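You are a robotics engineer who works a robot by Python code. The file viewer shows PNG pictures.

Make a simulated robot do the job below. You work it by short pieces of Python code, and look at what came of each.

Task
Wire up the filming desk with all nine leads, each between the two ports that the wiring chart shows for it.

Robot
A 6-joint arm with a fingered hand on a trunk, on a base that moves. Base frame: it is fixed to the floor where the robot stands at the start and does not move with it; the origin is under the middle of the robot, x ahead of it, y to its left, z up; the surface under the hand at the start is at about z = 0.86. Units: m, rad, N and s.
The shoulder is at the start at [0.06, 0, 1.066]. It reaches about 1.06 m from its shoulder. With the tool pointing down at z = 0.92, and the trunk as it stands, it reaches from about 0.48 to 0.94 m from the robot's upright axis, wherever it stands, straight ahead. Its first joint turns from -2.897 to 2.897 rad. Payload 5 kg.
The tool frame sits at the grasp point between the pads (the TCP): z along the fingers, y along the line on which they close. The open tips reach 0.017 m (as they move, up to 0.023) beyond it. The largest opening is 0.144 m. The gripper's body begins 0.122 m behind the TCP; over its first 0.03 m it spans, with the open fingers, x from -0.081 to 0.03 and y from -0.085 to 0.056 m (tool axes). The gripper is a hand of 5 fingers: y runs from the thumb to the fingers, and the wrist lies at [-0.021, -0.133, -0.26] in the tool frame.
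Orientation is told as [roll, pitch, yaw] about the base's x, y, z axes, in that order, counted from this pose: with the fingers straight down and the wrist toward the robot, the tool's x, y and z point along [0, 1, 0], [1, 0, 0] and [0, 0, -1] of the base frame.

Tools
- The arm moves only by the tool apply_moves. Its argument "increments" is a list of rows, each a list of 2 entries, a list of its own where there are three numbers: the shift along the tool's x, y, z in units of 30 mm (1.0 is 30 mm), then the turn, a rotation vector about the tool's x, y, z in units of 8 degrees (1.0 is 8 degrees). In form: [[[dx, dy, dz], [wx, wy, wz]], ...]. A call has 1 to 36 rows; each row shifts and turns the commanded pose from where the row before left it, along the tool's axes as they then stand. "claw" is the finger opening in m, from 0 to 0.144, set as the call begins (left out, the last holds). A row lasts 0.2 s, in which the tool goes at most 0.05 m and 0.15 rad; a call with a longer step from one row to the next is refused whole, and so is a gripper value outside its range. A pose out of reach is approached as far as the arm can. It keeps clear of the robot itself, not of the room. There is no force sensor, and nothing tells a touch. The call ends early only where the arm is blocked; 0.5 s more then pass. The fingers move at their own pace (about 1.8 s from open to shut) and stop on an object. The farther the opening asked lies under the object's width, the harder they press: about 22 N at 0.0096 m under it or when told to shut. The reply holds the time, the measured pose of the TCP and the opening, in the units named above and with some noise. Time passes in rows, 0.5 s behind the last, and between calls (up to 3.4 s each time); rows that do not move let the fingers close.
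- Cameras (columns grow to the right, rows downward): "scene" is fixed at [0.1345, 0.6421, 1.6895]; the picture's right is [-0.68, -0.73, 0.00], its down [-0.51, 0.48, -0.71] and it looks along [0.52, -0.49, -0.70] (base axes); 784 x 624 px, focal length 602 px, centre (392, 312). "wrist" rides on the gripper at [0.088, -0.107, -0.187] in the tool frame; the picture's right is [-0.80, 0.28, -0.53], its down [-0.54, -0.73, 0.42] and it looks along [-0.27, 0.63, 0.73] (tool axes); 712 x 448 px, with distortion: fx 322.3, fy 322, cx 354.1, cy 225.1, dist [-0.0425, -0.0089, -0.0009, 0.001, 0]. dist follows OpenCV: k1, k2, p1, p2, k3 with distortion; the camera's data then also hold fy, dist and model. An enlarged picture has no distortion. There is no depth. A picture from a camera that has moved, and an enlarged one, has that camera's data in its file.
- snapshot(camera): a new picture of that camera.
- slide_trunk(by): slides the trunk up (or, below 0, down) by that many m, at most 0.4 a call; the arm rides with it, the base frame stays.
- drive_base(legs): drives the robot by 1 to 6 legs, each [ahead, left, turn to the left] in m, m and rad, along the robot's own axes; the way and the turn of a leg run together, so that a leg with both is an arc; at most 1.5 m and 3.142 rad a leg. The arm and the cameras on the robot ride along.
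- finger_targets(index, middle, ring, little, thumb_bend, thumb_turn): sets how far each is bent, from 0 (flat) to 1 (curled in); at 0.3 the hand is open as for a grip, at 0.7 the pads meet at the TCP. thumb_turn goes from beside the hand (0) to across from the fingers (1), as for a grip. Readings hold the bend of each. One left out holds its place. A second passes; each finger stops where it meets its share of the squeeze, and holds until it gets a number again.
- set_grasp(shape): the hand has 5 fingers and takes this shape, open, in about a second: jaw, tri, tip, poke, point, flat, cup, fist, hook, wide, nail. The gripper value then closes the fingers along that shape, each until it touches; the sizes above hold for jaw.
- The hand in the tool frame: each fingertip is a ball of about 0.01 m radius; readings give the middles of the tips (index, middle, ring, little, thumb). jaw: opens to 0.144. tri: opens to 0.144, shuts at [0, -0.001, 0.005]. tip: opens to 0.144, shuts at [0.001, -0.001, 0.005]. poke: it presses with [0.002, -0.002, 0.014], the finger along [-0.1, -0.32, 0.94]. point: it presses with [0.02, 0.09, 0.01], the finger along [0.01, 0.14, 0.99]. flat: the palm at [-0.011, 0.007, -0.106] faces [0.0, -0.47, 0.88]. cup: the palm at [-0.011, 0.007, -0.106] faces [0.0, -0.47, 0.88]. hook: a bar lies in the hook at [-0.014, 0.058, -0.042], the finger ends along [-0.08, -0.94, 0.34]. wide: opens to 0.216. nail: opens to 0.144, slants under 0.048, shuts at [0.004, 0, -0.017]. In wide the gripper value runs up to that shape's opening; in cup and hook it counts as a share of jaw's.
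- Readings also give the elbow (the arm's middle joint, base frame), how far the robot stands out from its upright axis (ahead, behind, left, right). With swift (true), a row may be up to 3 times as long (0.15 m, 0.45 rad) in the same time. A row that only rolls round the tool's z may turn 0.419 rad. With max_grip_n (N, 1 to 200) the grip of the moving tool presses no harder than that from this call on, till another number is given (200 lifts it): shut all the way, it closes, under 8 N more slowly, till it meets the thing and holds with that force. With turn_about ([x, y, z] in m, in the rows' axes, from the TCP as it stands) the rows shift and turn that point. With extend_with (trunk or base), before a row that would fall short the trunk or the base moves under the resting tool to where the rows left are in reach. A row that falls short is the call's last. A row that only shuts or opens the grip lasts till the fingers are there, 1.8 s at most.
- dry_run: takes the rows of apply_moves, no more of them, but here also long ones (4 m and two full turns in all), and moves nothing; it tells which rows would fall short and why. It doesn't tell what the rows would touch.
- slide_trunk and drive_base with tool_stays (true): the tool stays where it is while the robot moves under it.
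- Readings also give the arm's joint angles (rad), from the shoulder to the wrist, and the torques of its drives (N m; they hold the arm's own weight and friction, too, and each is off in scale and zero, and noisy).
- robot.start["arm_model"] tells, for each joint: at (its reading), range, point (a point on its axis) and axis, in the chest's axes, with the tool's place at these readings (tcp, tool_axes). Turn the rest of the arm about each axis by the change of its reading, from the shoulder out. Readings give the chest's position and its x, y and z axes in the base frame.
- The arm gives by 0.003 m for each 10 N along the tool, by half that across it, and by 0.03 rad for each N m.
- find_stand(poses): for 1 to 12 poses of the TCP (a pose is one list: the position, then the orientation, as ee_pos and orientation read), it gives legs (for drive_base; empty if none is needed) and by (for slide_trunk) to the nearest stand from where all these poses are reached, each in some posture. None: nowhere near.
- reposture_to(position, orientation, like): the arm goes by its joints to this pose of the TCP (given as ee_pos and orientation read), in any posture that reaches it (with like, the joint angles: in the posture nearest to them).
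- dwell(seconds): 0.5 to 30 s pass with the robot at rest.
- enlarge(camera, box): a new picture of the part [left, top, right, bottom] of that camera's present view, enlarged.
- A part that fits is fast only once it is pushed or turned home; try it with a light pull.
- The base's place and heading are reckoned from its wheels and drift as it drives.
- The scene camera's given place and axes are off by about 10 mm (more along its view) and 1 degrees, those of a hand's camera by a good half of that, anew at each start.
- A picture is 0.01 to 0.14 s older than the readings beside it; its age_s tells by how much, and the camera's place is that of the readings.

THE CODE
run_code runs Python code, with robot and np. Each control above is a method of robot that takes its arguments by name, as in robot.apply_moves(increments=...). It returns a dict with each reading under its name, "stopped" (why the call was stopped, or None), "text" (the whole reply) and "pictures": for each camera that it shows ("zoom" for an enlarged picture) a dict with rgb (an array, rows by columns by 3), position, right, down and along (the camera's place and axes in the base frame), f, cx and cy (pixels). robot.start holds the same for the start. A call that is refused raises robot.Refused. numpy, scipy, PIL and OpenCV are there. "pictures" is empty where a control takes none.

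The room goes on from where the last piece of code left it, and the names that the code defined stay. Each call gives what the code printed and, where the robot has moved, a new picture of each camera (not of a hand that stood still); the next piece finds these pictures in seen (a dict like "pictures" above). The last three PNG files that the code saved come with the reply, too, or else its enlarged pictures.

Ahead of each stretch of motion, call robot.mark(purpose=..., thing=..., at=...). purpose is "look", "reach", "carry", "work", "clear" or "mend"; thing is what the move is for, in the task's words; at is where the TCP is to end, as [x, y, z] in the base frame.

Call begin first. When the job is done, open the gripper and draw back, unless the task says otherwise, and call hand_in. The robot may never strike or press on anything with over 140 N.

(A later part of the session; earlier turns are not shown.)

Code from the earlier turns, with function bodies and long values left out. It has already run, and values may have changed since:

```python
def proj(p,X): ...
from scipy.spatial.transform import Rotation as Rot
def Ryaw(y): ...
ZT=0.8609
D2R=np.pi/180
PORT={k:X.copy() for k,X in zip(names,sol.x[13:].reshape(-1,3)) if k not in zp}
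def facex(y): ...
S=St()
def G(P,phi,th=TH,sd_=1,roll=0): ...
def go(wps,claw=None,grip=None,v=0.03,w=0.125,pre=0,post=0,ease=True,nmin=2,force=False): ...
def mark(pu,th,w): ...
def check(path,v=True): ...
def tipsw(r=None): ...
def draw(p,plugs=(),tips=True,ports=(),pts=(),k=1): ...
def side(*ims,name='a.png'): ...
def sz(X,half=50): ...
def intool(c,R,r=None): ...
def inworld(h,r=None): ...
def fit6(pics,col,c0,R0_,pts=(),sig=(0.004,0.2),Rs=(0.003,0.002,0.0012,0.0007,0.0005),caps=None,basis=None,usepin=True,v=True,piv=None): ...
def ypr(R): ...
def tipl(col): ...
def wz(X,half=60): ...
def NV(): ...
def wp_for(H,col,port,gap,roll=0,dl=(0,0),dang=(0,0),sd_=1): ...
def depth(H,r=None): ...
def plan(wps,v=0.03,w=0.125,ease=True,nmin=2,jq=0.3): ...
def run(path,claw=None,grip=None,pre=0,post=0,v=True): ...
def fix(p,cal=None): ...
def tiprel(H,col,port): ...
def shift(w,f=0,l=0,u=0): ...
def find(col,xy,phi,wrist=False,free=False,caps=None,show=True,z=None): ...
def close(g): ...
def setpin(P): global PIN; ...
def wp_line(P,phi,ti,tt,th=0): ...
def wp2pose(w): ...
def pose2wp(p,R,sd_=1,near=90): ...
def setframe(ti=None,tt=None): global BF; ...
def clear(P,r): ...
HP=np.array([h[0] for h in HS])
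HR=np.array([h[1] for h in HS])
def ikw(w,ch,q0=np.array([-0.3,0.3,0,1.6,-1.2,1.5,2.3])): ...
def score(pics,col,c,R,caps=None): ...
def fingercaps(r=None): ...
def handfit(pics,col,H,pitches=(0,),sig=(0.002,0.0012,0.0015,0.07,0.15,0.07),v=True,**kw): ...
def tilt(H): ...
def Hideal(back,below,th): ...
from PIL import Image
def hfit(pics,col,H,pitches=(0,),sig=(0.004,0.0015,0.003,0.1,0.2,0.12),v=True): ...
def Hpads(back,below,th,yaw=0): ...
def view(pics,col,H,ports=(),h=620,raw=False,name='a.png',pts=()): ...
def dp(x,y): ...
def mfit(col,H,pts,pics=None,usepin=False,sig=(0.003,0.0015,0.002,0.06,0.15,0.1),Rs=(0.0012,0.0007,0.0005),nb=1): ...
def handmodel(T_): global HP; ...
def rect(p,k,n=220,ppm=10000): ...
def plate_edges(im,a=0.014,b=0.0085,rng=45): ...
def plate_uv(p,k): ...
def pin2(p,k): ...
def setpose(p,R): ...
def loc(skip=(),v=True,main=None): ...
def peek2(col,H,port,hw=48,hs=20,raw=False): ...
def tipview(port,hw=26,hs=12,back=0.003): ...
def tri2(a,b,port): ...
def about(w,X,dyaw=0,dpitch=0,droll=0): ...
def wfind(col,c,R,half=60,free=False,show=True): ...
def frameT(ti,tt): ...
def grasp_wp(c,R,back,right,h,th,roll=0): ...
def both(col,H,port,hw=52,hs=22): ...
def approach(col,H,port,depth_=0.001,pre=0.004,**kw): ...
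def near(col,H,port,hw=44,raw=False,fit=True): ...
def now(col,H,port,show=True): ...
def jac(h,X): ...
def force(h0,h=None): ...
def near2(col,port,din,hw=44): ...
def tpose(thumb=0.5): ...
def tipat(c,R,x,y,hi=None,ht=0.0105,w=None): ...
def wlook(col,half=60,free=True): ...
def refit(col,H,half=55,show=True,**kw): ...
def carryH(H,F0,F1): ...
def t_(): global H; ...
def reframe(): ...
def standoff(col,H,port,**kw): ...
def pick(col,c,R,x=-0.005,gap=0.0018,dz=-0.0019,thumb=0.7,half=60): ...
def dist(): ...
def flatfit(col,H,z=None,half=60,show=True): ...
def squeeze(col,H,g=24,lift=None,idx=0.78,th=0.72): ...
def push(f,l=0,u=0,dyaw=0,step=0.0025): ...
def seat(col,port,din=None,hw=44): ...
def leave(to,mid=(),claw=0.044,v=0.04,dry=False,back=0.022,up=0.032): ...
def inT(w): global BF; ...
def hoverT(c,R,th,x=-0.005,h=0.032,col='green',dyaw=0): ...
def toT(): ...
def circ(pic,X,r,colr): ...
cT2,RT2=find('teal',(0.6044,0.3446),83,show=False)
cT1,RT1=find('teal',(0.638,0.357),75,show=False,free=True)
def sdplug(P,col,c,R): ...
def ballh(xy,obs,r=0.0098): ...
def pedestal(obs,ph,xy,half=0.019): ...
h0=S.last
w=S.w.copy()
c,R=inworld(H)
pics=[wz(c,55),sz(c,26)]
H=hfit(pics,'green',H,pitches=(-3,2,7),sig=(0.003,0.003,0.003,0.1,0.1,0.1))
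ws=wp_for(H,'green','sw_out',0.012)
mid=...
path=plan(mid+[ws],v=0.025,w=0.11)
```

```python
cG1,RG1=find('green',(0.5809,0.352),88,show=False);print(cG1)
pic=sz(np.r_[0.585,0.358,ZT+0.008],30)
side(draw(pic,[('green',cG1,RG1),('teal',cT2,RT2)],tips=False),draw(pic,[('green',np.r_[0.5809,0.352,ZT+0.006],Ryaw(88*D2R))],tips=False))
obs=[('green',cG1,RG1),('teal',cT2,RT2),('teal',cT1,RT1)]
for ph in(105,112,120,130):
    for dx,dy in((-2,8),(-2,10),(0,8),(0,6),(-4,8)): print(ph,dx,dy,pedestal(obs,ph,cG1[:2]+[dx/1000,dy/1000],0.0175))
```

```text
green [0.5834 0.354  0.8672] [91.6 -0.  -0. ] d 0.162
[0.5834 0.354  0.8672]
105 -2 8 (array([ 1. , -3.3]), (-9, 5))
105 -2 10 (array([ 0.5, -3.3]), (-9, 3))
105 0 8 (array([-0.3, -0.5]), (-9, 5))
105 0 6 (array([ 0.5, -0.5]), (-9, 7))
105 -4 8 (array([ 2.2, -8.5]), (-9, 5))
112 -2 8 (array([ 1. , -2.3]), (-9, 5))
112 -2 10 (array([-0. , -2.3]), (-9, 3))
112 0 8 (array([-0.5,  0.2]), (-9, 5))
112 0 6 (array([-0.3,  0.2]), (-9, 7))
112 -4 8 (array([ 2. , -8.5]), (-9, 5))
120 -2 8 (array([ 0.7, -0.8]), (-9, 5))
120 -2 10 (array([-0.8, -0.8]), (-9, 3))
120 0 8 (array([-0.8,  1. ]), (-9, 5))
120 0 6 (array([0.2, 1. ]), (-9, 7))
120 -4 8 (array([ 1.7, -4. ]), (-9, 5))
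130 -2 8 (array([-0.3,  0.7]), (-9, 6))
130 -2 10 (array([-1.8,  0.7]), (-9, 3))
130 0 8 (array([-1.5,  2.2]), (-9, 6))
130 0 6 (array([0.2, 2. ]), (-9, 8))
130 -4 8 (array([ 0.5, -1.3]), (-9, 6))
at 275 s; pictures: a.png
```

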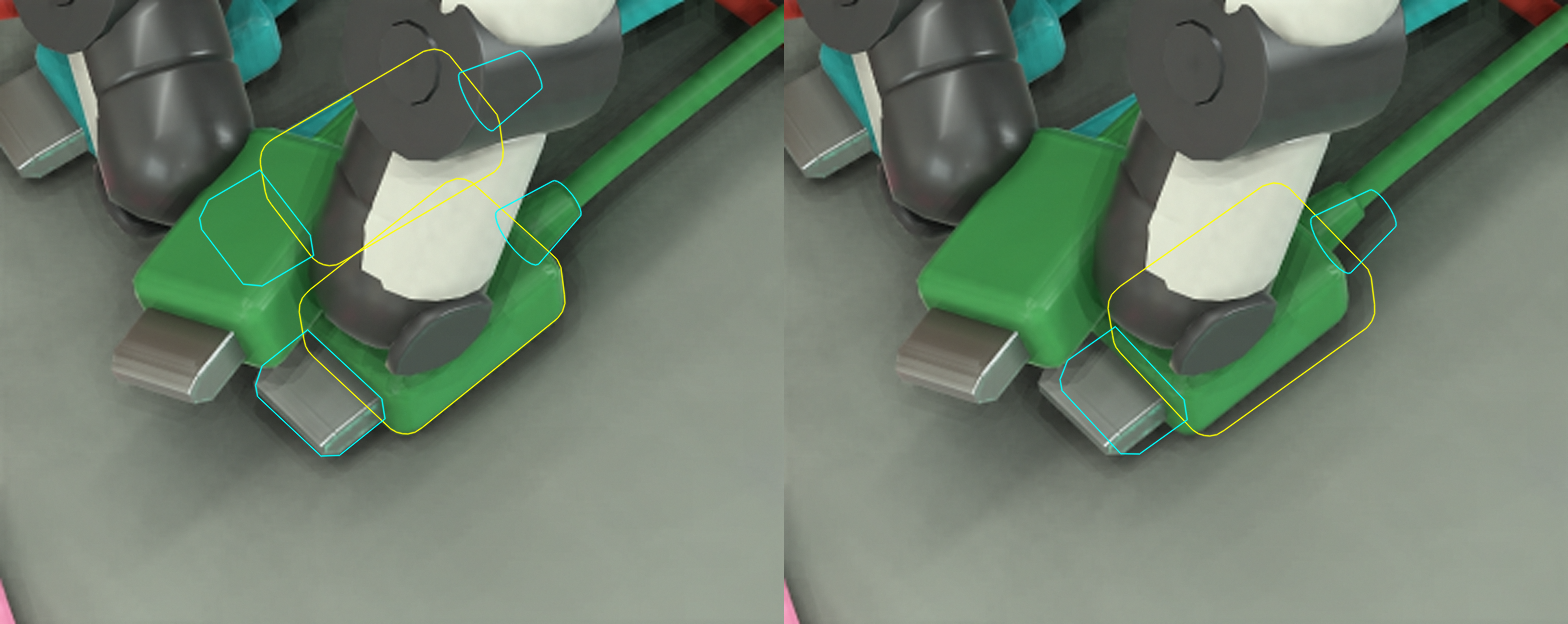

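```python
tg=G([0.5826,0.3622,ZT+0.0262],107,40,1,2);mark('mend','green lead',tg)
go([tg],v=0.008,force=True);print(dist(),S.last['fingertips'][0],S.last['fingertips'][4],tipsw()[[0,4]])
c,R=inworld(H);pics=[wz(c,55),sz(c,26)]
H=hfit(pics,'green',H,pitches=(0,),sig=(0.003,0.003,0.003,0.1,0.1,0.1));view(pics,'green',H)
```

```text
rows 2 clear rack/shelf/chart/table [0.07  0.103 0.117 0.02 ] [(0, 4), (0, 8), (0, 36), (0, 11)] lim 0.86 q6 1.20 dq 0.11 err 0.0000 [-0.05  0.06  1.71  0.33  1.2  -0.36]
t 275.6 err mm [ 2.9 -1.3 -0.3] mrad [-1. -5. -0.] w 0.0209 tq [-0.39, -19.37, 0.77, -18.57, 1.99, -0.2, -0.31]
35.1 [0.0096, 0.0136, 0.0038] [0.0004, -0.0202, 0.0062] [[0.6023 0.366  0.8865]
 [0.5687 0.3558 0.8876]]
starts [(0.81, [111.2, -1.3, 8.8])]
plug [0.5843 0.3657 0.8837] [111.2  -1.3   8.8] tilt in hand 38.7
tips in plug frame (mm) [[-6.1, -16.2, 5.5], [-3.5, 18.5, 1.2]]
at 276 s; pictures: scene, wrist, a.png
```

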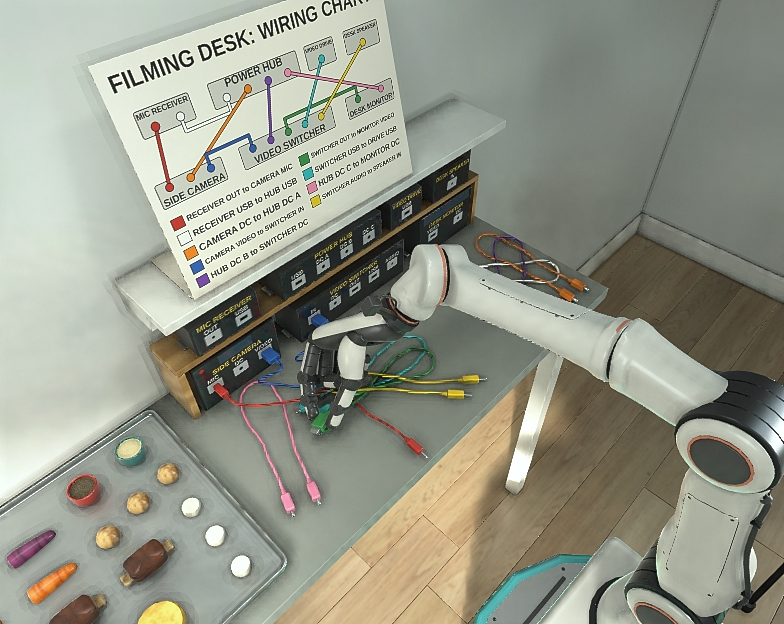

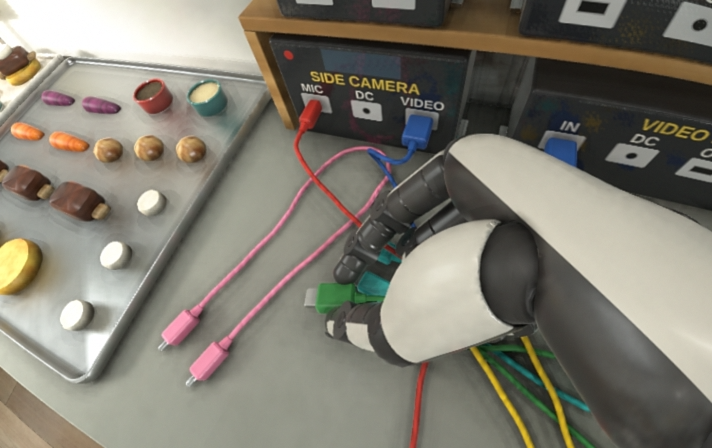

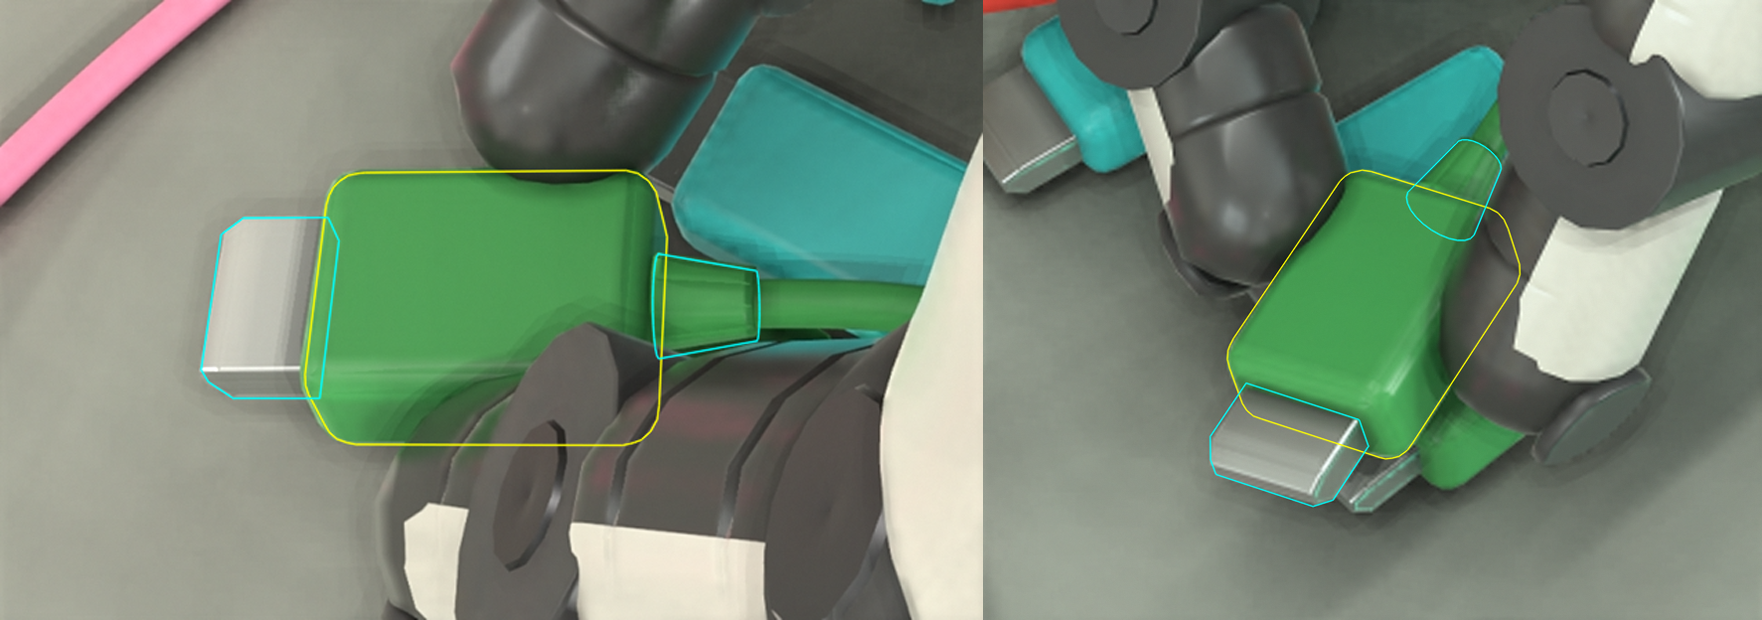

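```python
h0=S.last;w=S.w.copy();w[:3]=[0.5808,0.3636,ZT+0.0135];w[3]=112
w1=w.copy();w1[2]=ZT+0.0235
go([w1,w],v=0.004,force=True);print(force(h0)[0],(1000*(tipsw()[[0,4],2]-ZT)).round(1),dist(),S.last['fingertips'][0],S.last['fingertips'][4])
c,R=inworld(H);c[2]=ZT+0.018;pics=[wz(c,55),sz(c,26)]
H=hfit(pics,'green',intool(c,Ryaw(ypr(R)[0]*D2R)),pitches=(0,),sig=(0.003,0.003,0.002,0.1,0.1,0.1));view(pics,'green',H)
```

```text
rows 6 clear rack/shelf/chart/table [0.074 0.104 0.111 0.007] [(1, 16), (5, 52), (1, 52), (5, 13)] lim 0.88 q6 1.24 dq 0.05 err 0.0000 [-0.04  0.11  1.68  0.35  1.25 -0.48]
t 277.0 err mm [ 2.6 -1.2  2.5] mrad [-1. -4. -3.] w 0.0172 tq [0.01, -16.81, 0.55, -15.11, 0.81, -0.34, -0.57]
[-1.6 -0.6 -5.6] [15.4 18. ] 30.7 [0.0096, 0.0136, 0.0038] [0.0047, -0.0166, 0.0064]
starts [(0.81, [107.3, -3.1, 4.5])]
plug [0.5861 0.3702 0.8785] [107.3  -3.1   4.5] tilt in hand 36.6
tips in plug frame (mm) [[-5.4, -12.8, -0.6], [-4.9, 17.9, -0.4]]
at 278 s; pictures: scene, wrist, a.png
```

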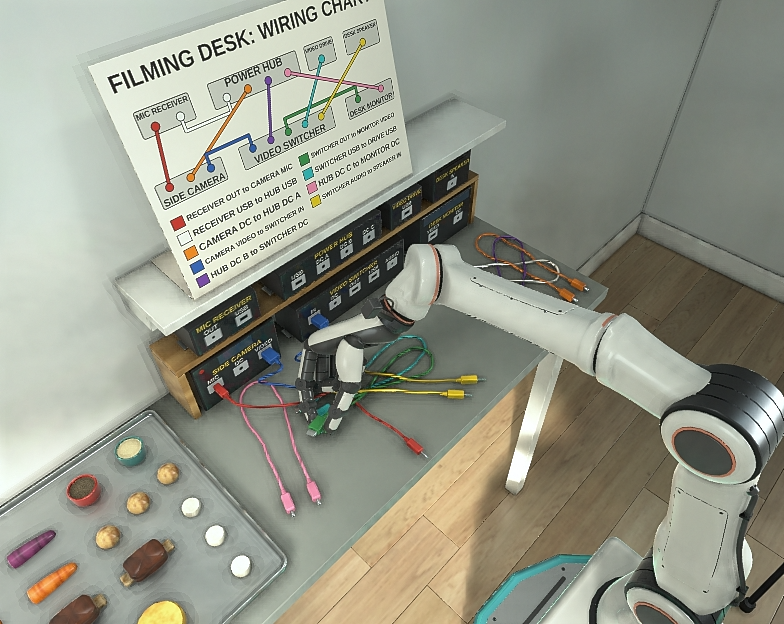

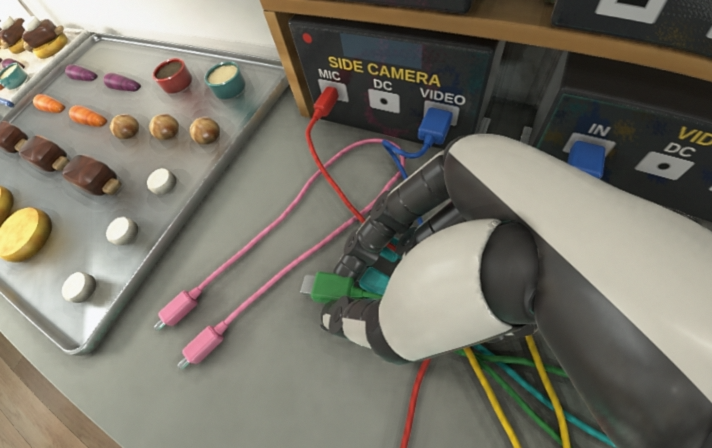

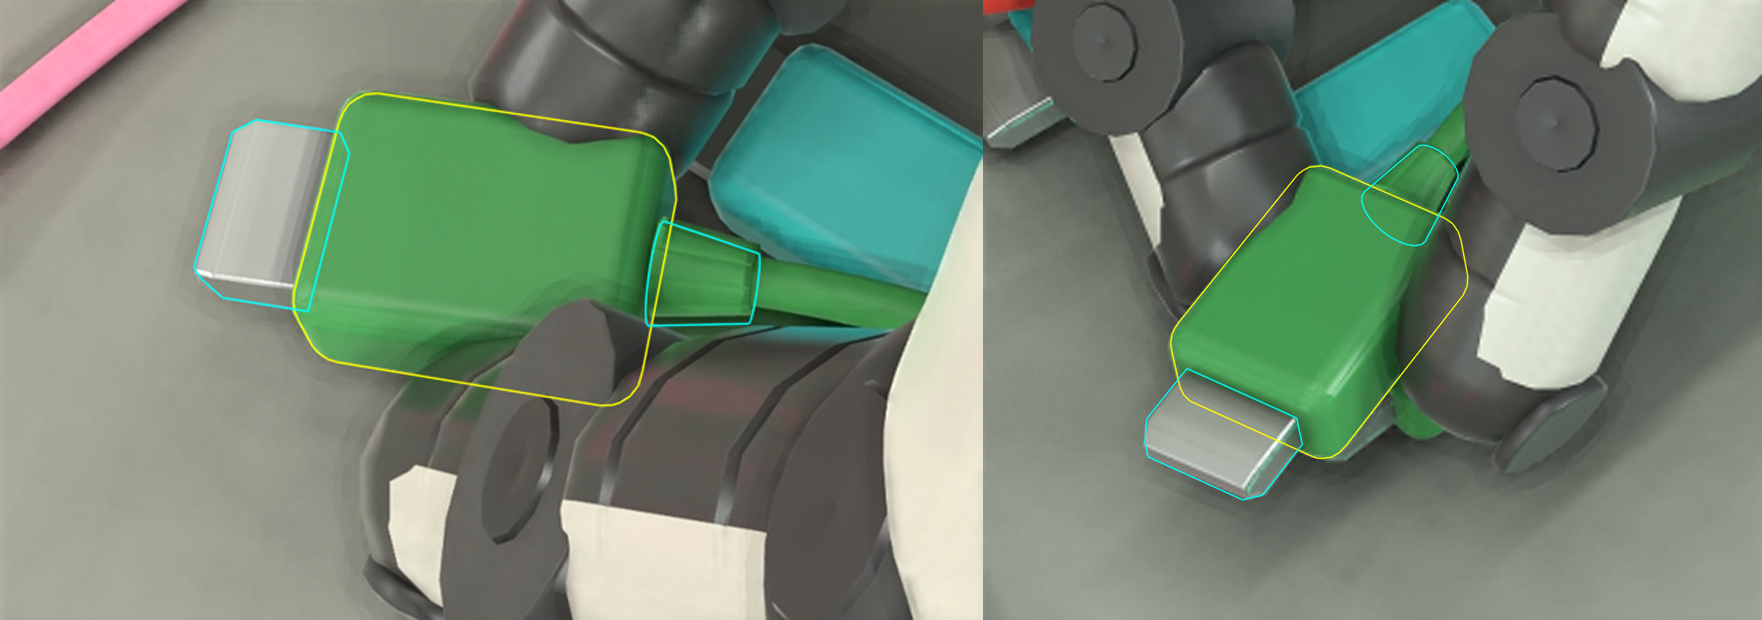

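```python
reframe();print(S.w,tilt(H))
for gap in(0.012,-0.0093):
    for ex in(0,4,8):
        Hx=(H[0],H[1]@Rot.from_euler('y',ex*D2R).as_matrix())
        ws=wp_for(Hx,'green','sw_out',gap);p,R=wp2pose(ws);cam=p+R@np.array([0.088,-0.107,-0.187])
        print(gap,ex,ws.round(3),clear(p+HP@R.T,HR).min(0).round(3),'cam d %.3f z %.3f'%(facex(cam[1])-cam[0],cam[2]))
```

```text
[  0.5824   0.3658   0.8755 106.7761  39.2158   1.       5.1008] 36.08413933570779
0.012 0 [ 0.714  0.146  0.907  1.457 36.078  1.     0.385] [0.028 0.031 0.038 0.035] cam d 0.078 z 1.125
0.012 4 [ 0.714  0.146  0.907  1.486 40.077  1.     0.451] [0.028 0.044 0.053 0.035] cam d 0.093 z 1.122
0.012 8 [ 0.714  0.146  0.906  1.52  44.077  1.     0.515] [0.028 0.058 0.067 0.032] cam d 0.108 z 1.117
-0.0093 0 [ 0.735  0.147  0.907  1.457 36.078  1.     0.385] [0.006 0.015 0.017 0.035] cam d 0.057 z 1.125
-0.0093 4 [ 0.735  0.147  0.907  1.486 40.077  1.     0.451] [0.006 0.025 0.032 0.035] cam d 0.072 z 1.122
-0.0093 8 [ 0.735  0.147  0.906  1.52  44.077  1.     0.515] [0.006 0.037 0.047 0.032] cam d 0.087 z 1.117
at 278 s; pictures: none, as the robot has not moved
```

```python
ws=wp_for(H,'green','sw_out',0.022);mark('carry','green lead',wp_for(H,'green','sw_out',-0.009))
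w1=S.w.copy();w1[2]+=0.025
mid=[w1,G([0.60,0.33,ZT+0.075],86,39,1,3),G([0.63,0.235,ZT+0.085],46,38,1,1),shift(ws,-0.026,0.010,0.015)+np.array([0,0,0,8,0,0,0])]
go(mid+[ws],v=0.025,w=0.11,force=True);print(dist(),S.last['fingertips'][0],S.last['fingertips'][4])
H=standoff('green',H,'sw_out',pitches=(-4,0,4))
```

```text
rows 20 clear rack/shelf/chart/table [0.038 0.04  0.048 0.02 ] [(19, 1), (19, 18), (19, 18), (0, 13)] lim 0.70 q6 0.88 dq 0.18 err 0.0000 [-0.22  0.1   1.62 -1.09  1.35  1.93]
t 283.5 err mm [1.3 0.  0.4] mrad [-3.  1. -1.] w 0.0174 tq [0.97, -20.59, 0.85, -17.51, -2.41, -1.24, -0.27]
31.7 [0.0102, 0.0145, 0.0039] [0.0047, -0.0166, 0.0064]
loc d [ 0.5 -0.1  0.9] [ 3.  2. -1.] +- [0.1 0.1 0.2] {'hub_a': 0.09, 'sw_dc': 0.12, 'sw_out': 0.02, 'sw_usb': 0.07, 'sw_aud': 0.0, 'hub_b': 0.04, 'hub_c': 0.03, 'drv_usb': 0.09}
starts [(0.61, [2.1, -4.1, -0.1]), (0.63, [1.2, -1.2, -0.1]), (0.63, [0.6, 1.2, -0.3])]
plug [0.7134 0.1424 0.9091] [ 0.6  1.2 -0.3] tilt in hand 37.1
tips in plug frame (mm) [[-6.9, -13.2, -1.1], [-7.8, 18.4, -0.8]]
tip [-17.82  -1.69   1.19] [ 0.6  1.2 -0.3]
at 288 s; pictures: scene, wrist, a.png
```

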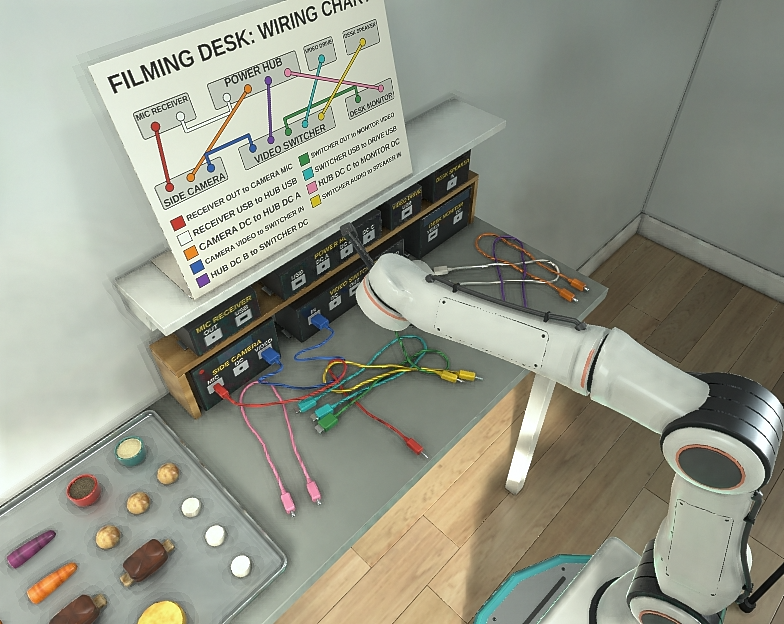

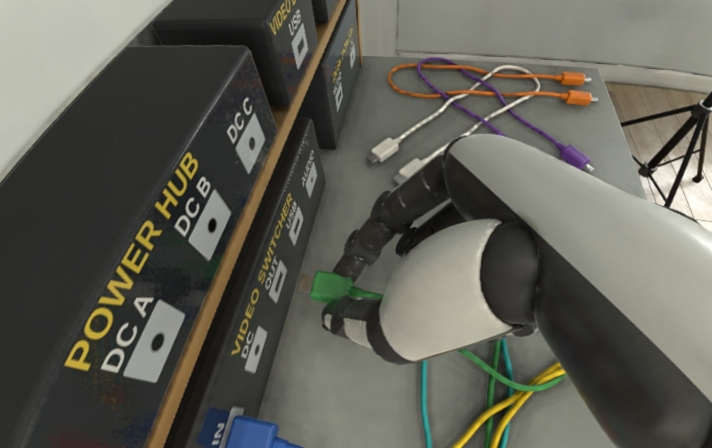

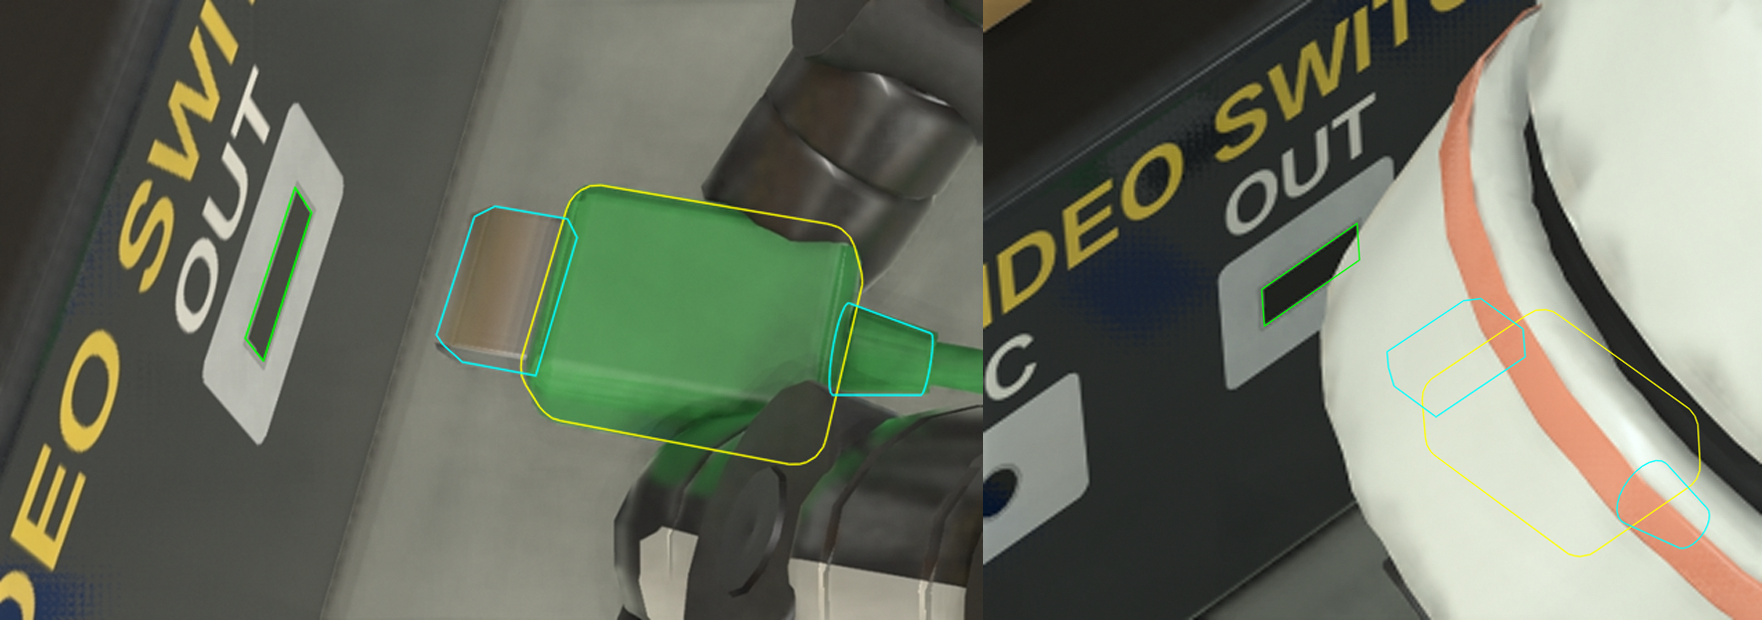

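```python
c,R=inworld(H);a=pin2(wz(c+R@np.array([0.002,0,0]),45),'sw_out');a2=wz(c+R@np.array([0.017,0,0]),20);a2['shift']=a.get('shift',0)
view([a,a2],'green',H,raw=True,h=560);ia=Image.open('a.png').copy();view([a,a2],'green',H,h=560);ib=Image.open('a.png')
Image.fromarray(np.vstack([np.array(ia),np.array(ib)])).save('a.png')
```

```text
port not found in wrist
at 293 s; pictures: a.png
```

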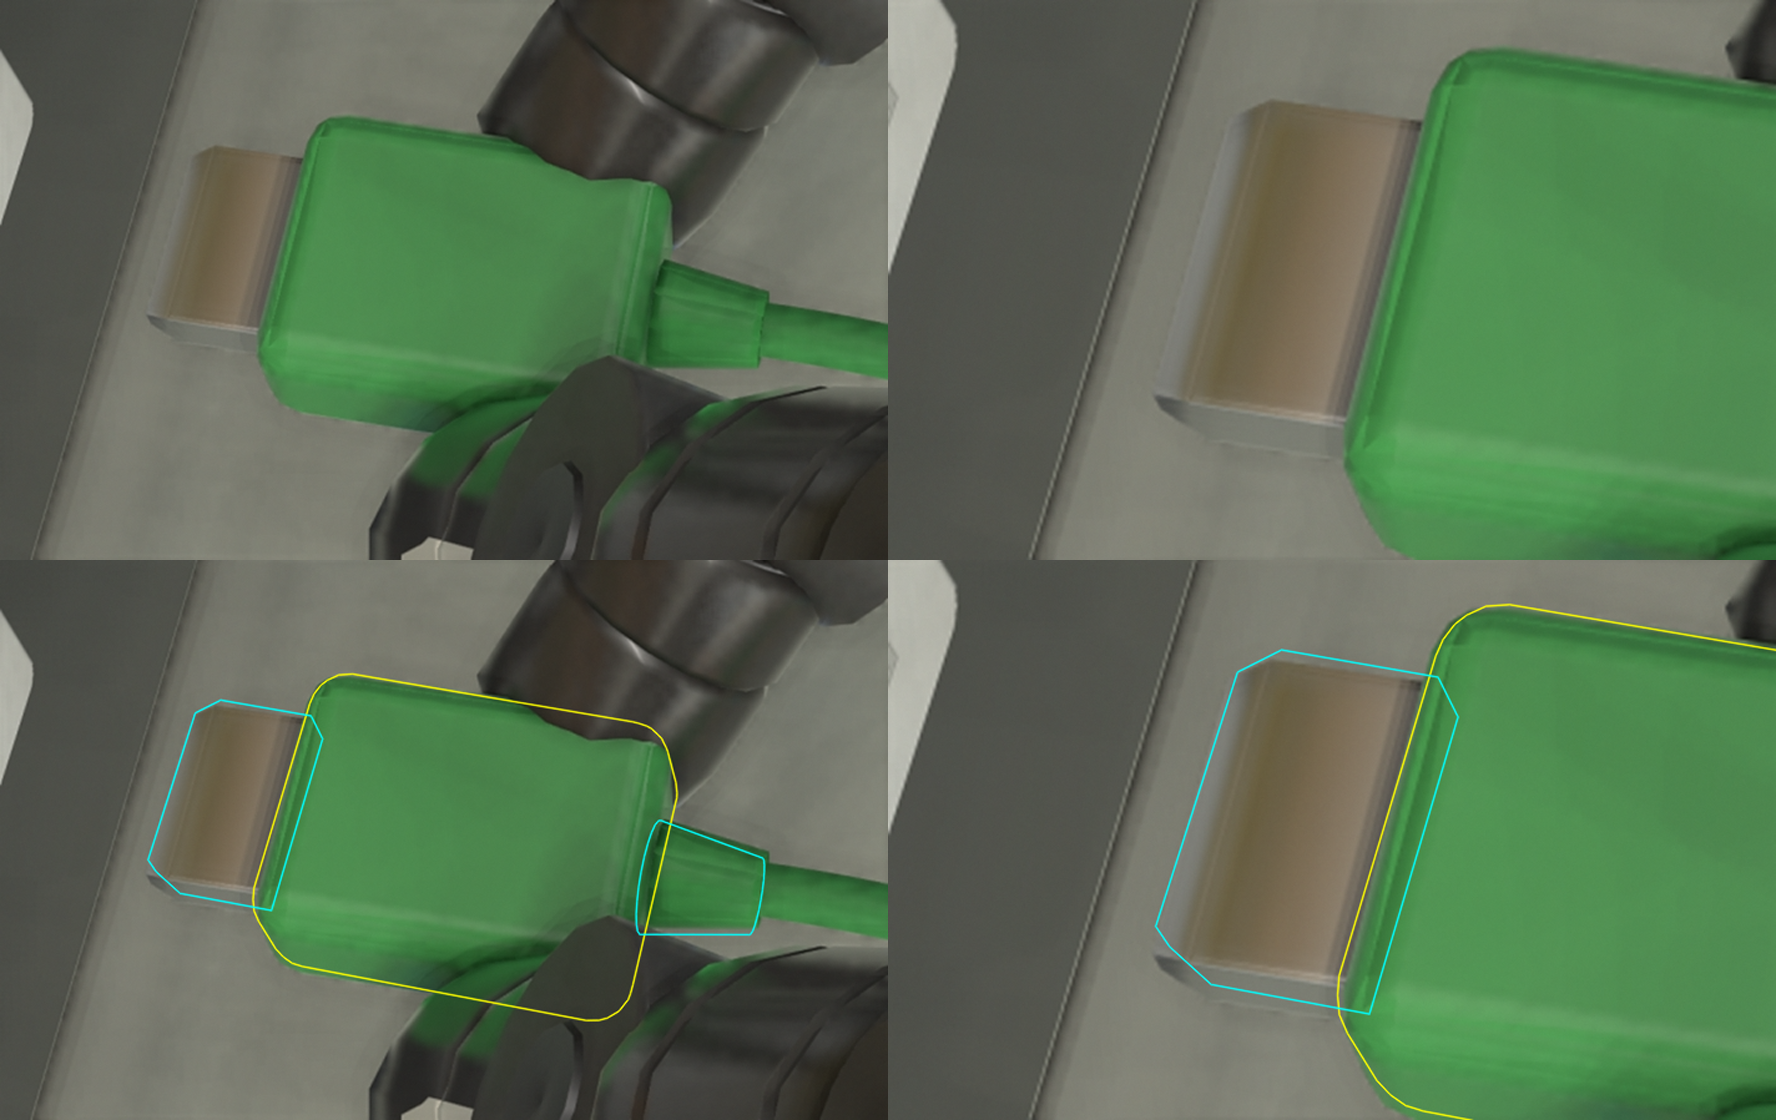

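```python
H=mfit('green',H,[((21.8,-7,2.25),(1272,101)),((21.8,7,2.25),(1190,402)),((21.8,7,-2.25),(1205,440)),((-22,0,0),(763,330))],sig=(0.003,0.002,0.0012,0.06,0.15,0.1))
print('tip',*tiprel(H,'green','sw_out'));view(S.pics,'green',H,h=560)
```

```text
fit d [-0.4  0.  -0. ] [ 0.2 -0.6  1.8] +- [0.2 0.3 0.9] [1.5 1.4 0.5] n [63, 39] rms 0.2
ypr [ 2.4  0.6 -0.1] tilt 36.5 res px [[-1.1, 0.2], [-4.2, -0.4], [2.5, -1.6], [0.7, -0.3]]
tips in plug frame (mm) [[-6.9, -13.0, -0.9], [-6.8, 18.6, -0.8]]
tip [-18.23  -0.94   1.44] [ 2.4  0.6 -0.1]
at 293 s; pictures: a.png
```

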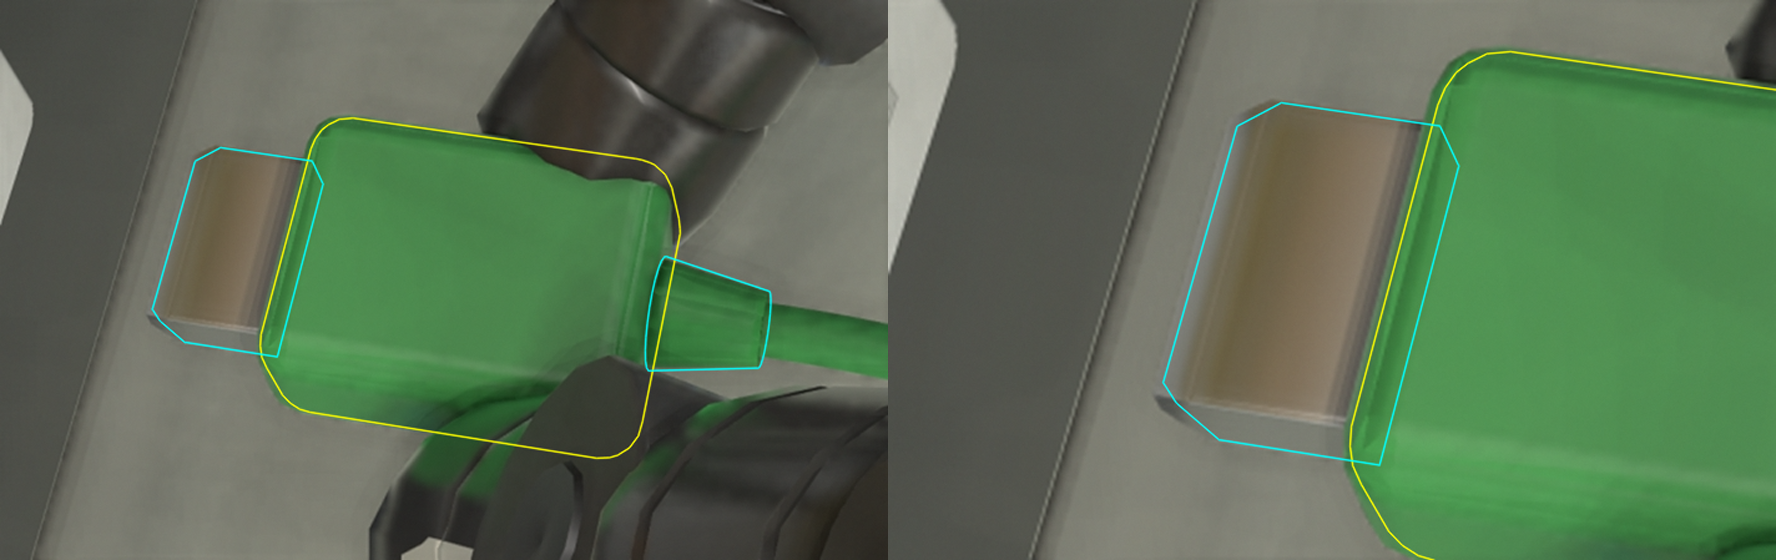

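```python
mark('work','green lead',wp_for(H,'green','sw_out',-0.0093))
h0=S.last;approach('green',H,'sw_out',0.0012,dang=(-1,0),dl=(-0.0002,-0.0005));h1=S.last;print(force(h0))
near('green',H,'sw_out')
```

```text
rows 4 clear rack/shelf/chart/table [0.018 0.022 0.029 0.043] [(3, 1), (3, 18), (3, 18), (1, 13)] lim 0.98 q6 1.35 dq 0.03 err 0.0000 [-0.22  0.15  1.56 -1.1   1.35  1.95]
t 294.4 err mm [ 2.5 -0.1  0.9] mrad [-4.  0. -1.] w 0.0174 tq [-0.78, -21.36, 1.43, -18.17, -2.73, -1.59, -0.14]
(array([0.7, 0.9, 1.7]), array([-1.1,  0.3,  0.6,  0.5, -0.2,  0. ,  0.1]))
port not found in wrist
rigid tip F,L,U [ 1.6  -0.97 -0.03] [ 1.4 -0.1 -0.1] lag [ 2.2 -0.9  1.7] [0.0102, 0.0145, 0.0039] [0.0031, -0.0166, 0.0061]
at 299 s; pictures: scene, wrist, a.png
```

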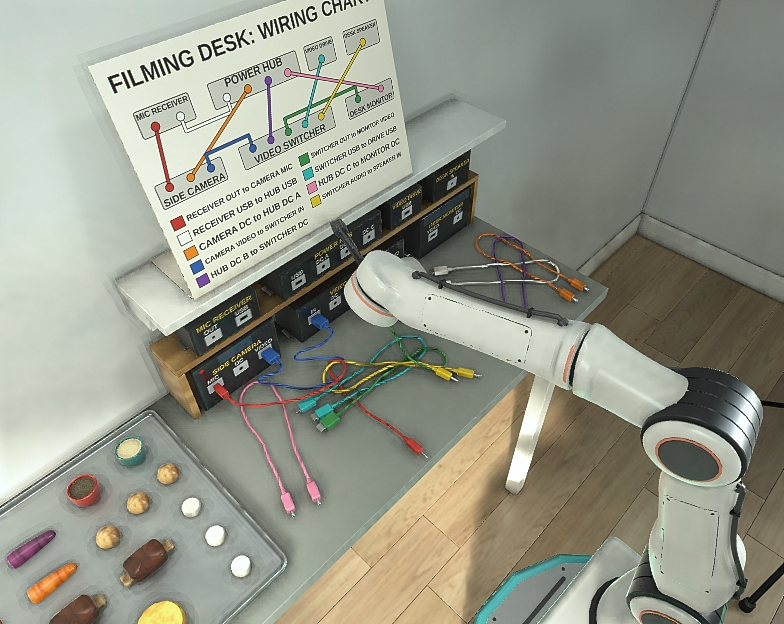

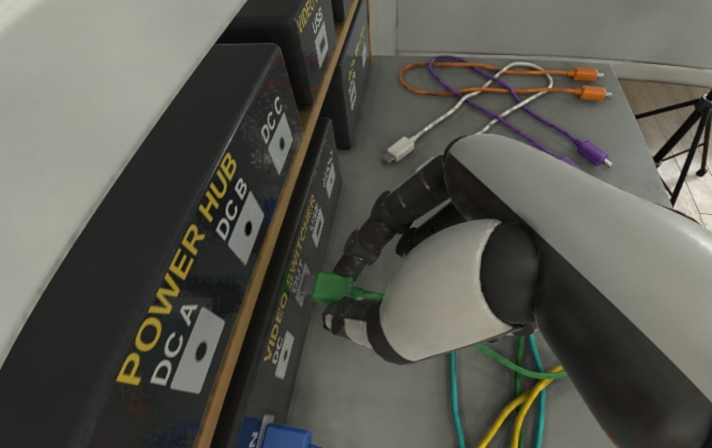

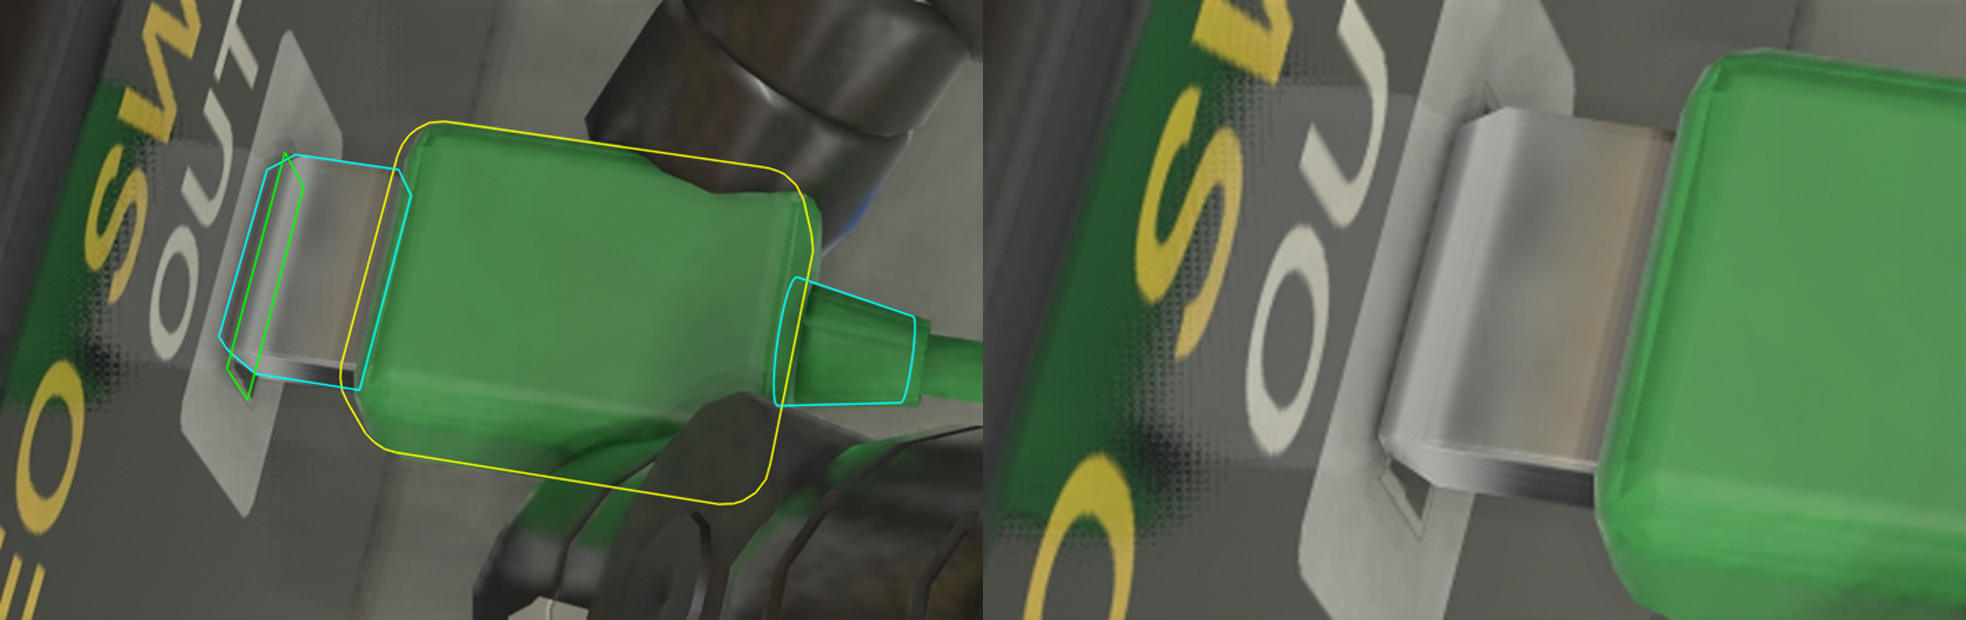

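```python
def touchfit(col,H,port,pts=(),F=0.0,pics=None,sig=(0.0002,0.002,0.005,0.06,0.15,0.1)):
    "fit with the pin's tip at depth F of the face: gives its height"
    pics=pics or S.pics;c,R=inworld(H);P=[(dp(*uv)[0],np.array(X)/1000,dp(*uv)[1]) for X,uv in pts];tl=tipl(col)
    t=c+R@tl;o=fix(pics[0])['position'];d=t-o;t2=o+d*(((PORT[port]-o)@NV()+F)/(d@NV()));c=c+(t2-t)*0.5;c=c+NV()*(F-(c+R@tl-PORT[port])@NV())
    c,R=fit6(pics,col,c,R,pts=P,sig=sig,Rs=(0.0015,0.001,0.0007,0.0005),usepin=False,piv=tl);H2=intool(c,R)
    print('tip',*tiprel(H2,col,port),'tilt %.1f'%tilt(H2),'res px',[(proj(fix(pics[i]),c+R@X)-uv).round(1).tolist() for i,X,uv in P]);depth(H2);return H2
H2=touchfit('green',H,'sw_out',[((21.8,-7,2.25),(1505,107)),((21.8,7,2.25),(1420,440)),((21.8,7,-2.25),(1432,484)),((23.3,6.4,0.9),(1380,437)),((-22,0,0),(924,363))])
view(S.pics,'green',H2,['sw_out'])
```

```text
fit d [ 0.2 -0.1 -0.8] [ 0.5 -0.5  0.3] +- [0.2 0.2 0.5] [1.4 1.6 0.6] n [70, 31] rms 0.26
tip [ 0.17 -0.22  1.62] [ 1.7 -0.6  0.4] tilt 36.0 res px [[-0.9, 0.3], [-7.4, 1.5], [1.6, -0.4], [3.1, -2.0], [1.8, 0.1]]
tips in plug frame (mm) [[-5.6, -13.6, -2.2], [-6.8, 18.3, -3.0]]
at 299 s; pictures: a.png
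```

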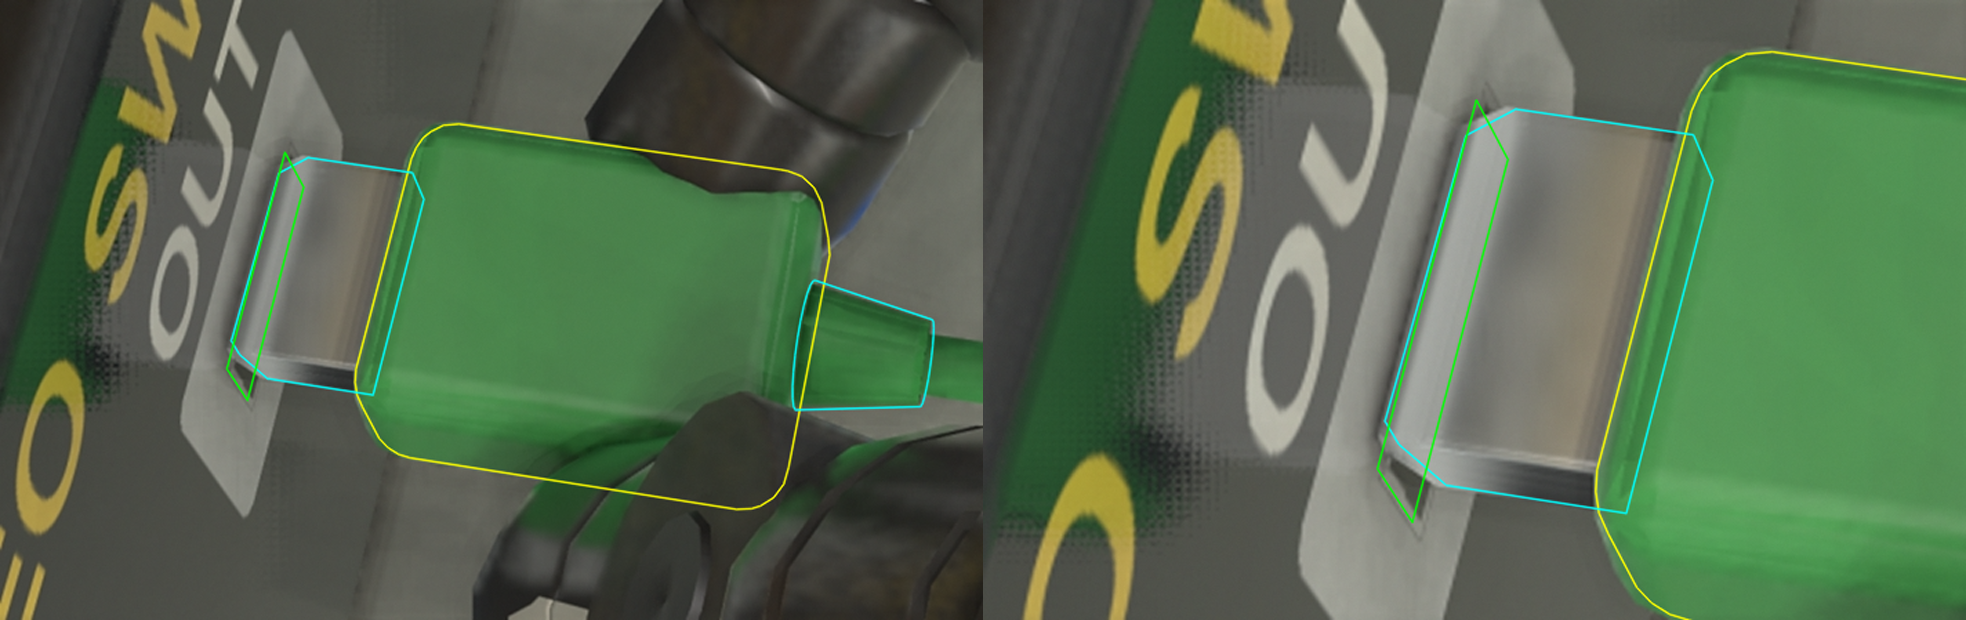

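```python
c,R=inworld(H2);X=c+R@tipl('green')
wa=about(shift(S.w,-0.0012,0.0001,-0.0027),X,0,-0.7);wb=shift(wa,0.0037)
run([wa,shift(wa,0.001),wb]);print(force(h0),force(h1))
H=H2;near('green',H,'sw_out')
```

```text
t 303.9 err mm [1.  0.3 0.3] mrad [-4. -1. -4.] w 0.0174 tq [-0.68, -22.22, 0.72, -18.67, -2.67, -1.52, -0.23]
(array([-0.5,  1.4,  2.8]), array([-0.8,  0.2, -0.1,  0.3, -0.2,  0. , -0. ])) (array([-1.2,  0.5,  1. ]), array([ 0.4, -0.1, -0.7, -0.2,  0. , -0. , -0.1]))
port not found in wrist
rigid tip F,L,U [ 2.44  0.08 -1.12] [1.6 0.2 0.3] lag [ 2.  -0.7  1.7] [0.0102, 0.0145, 0.0039] [0.0031, -0.0166, 0.0061]
at 309 s; pictures: scene, wrist, a.png
```

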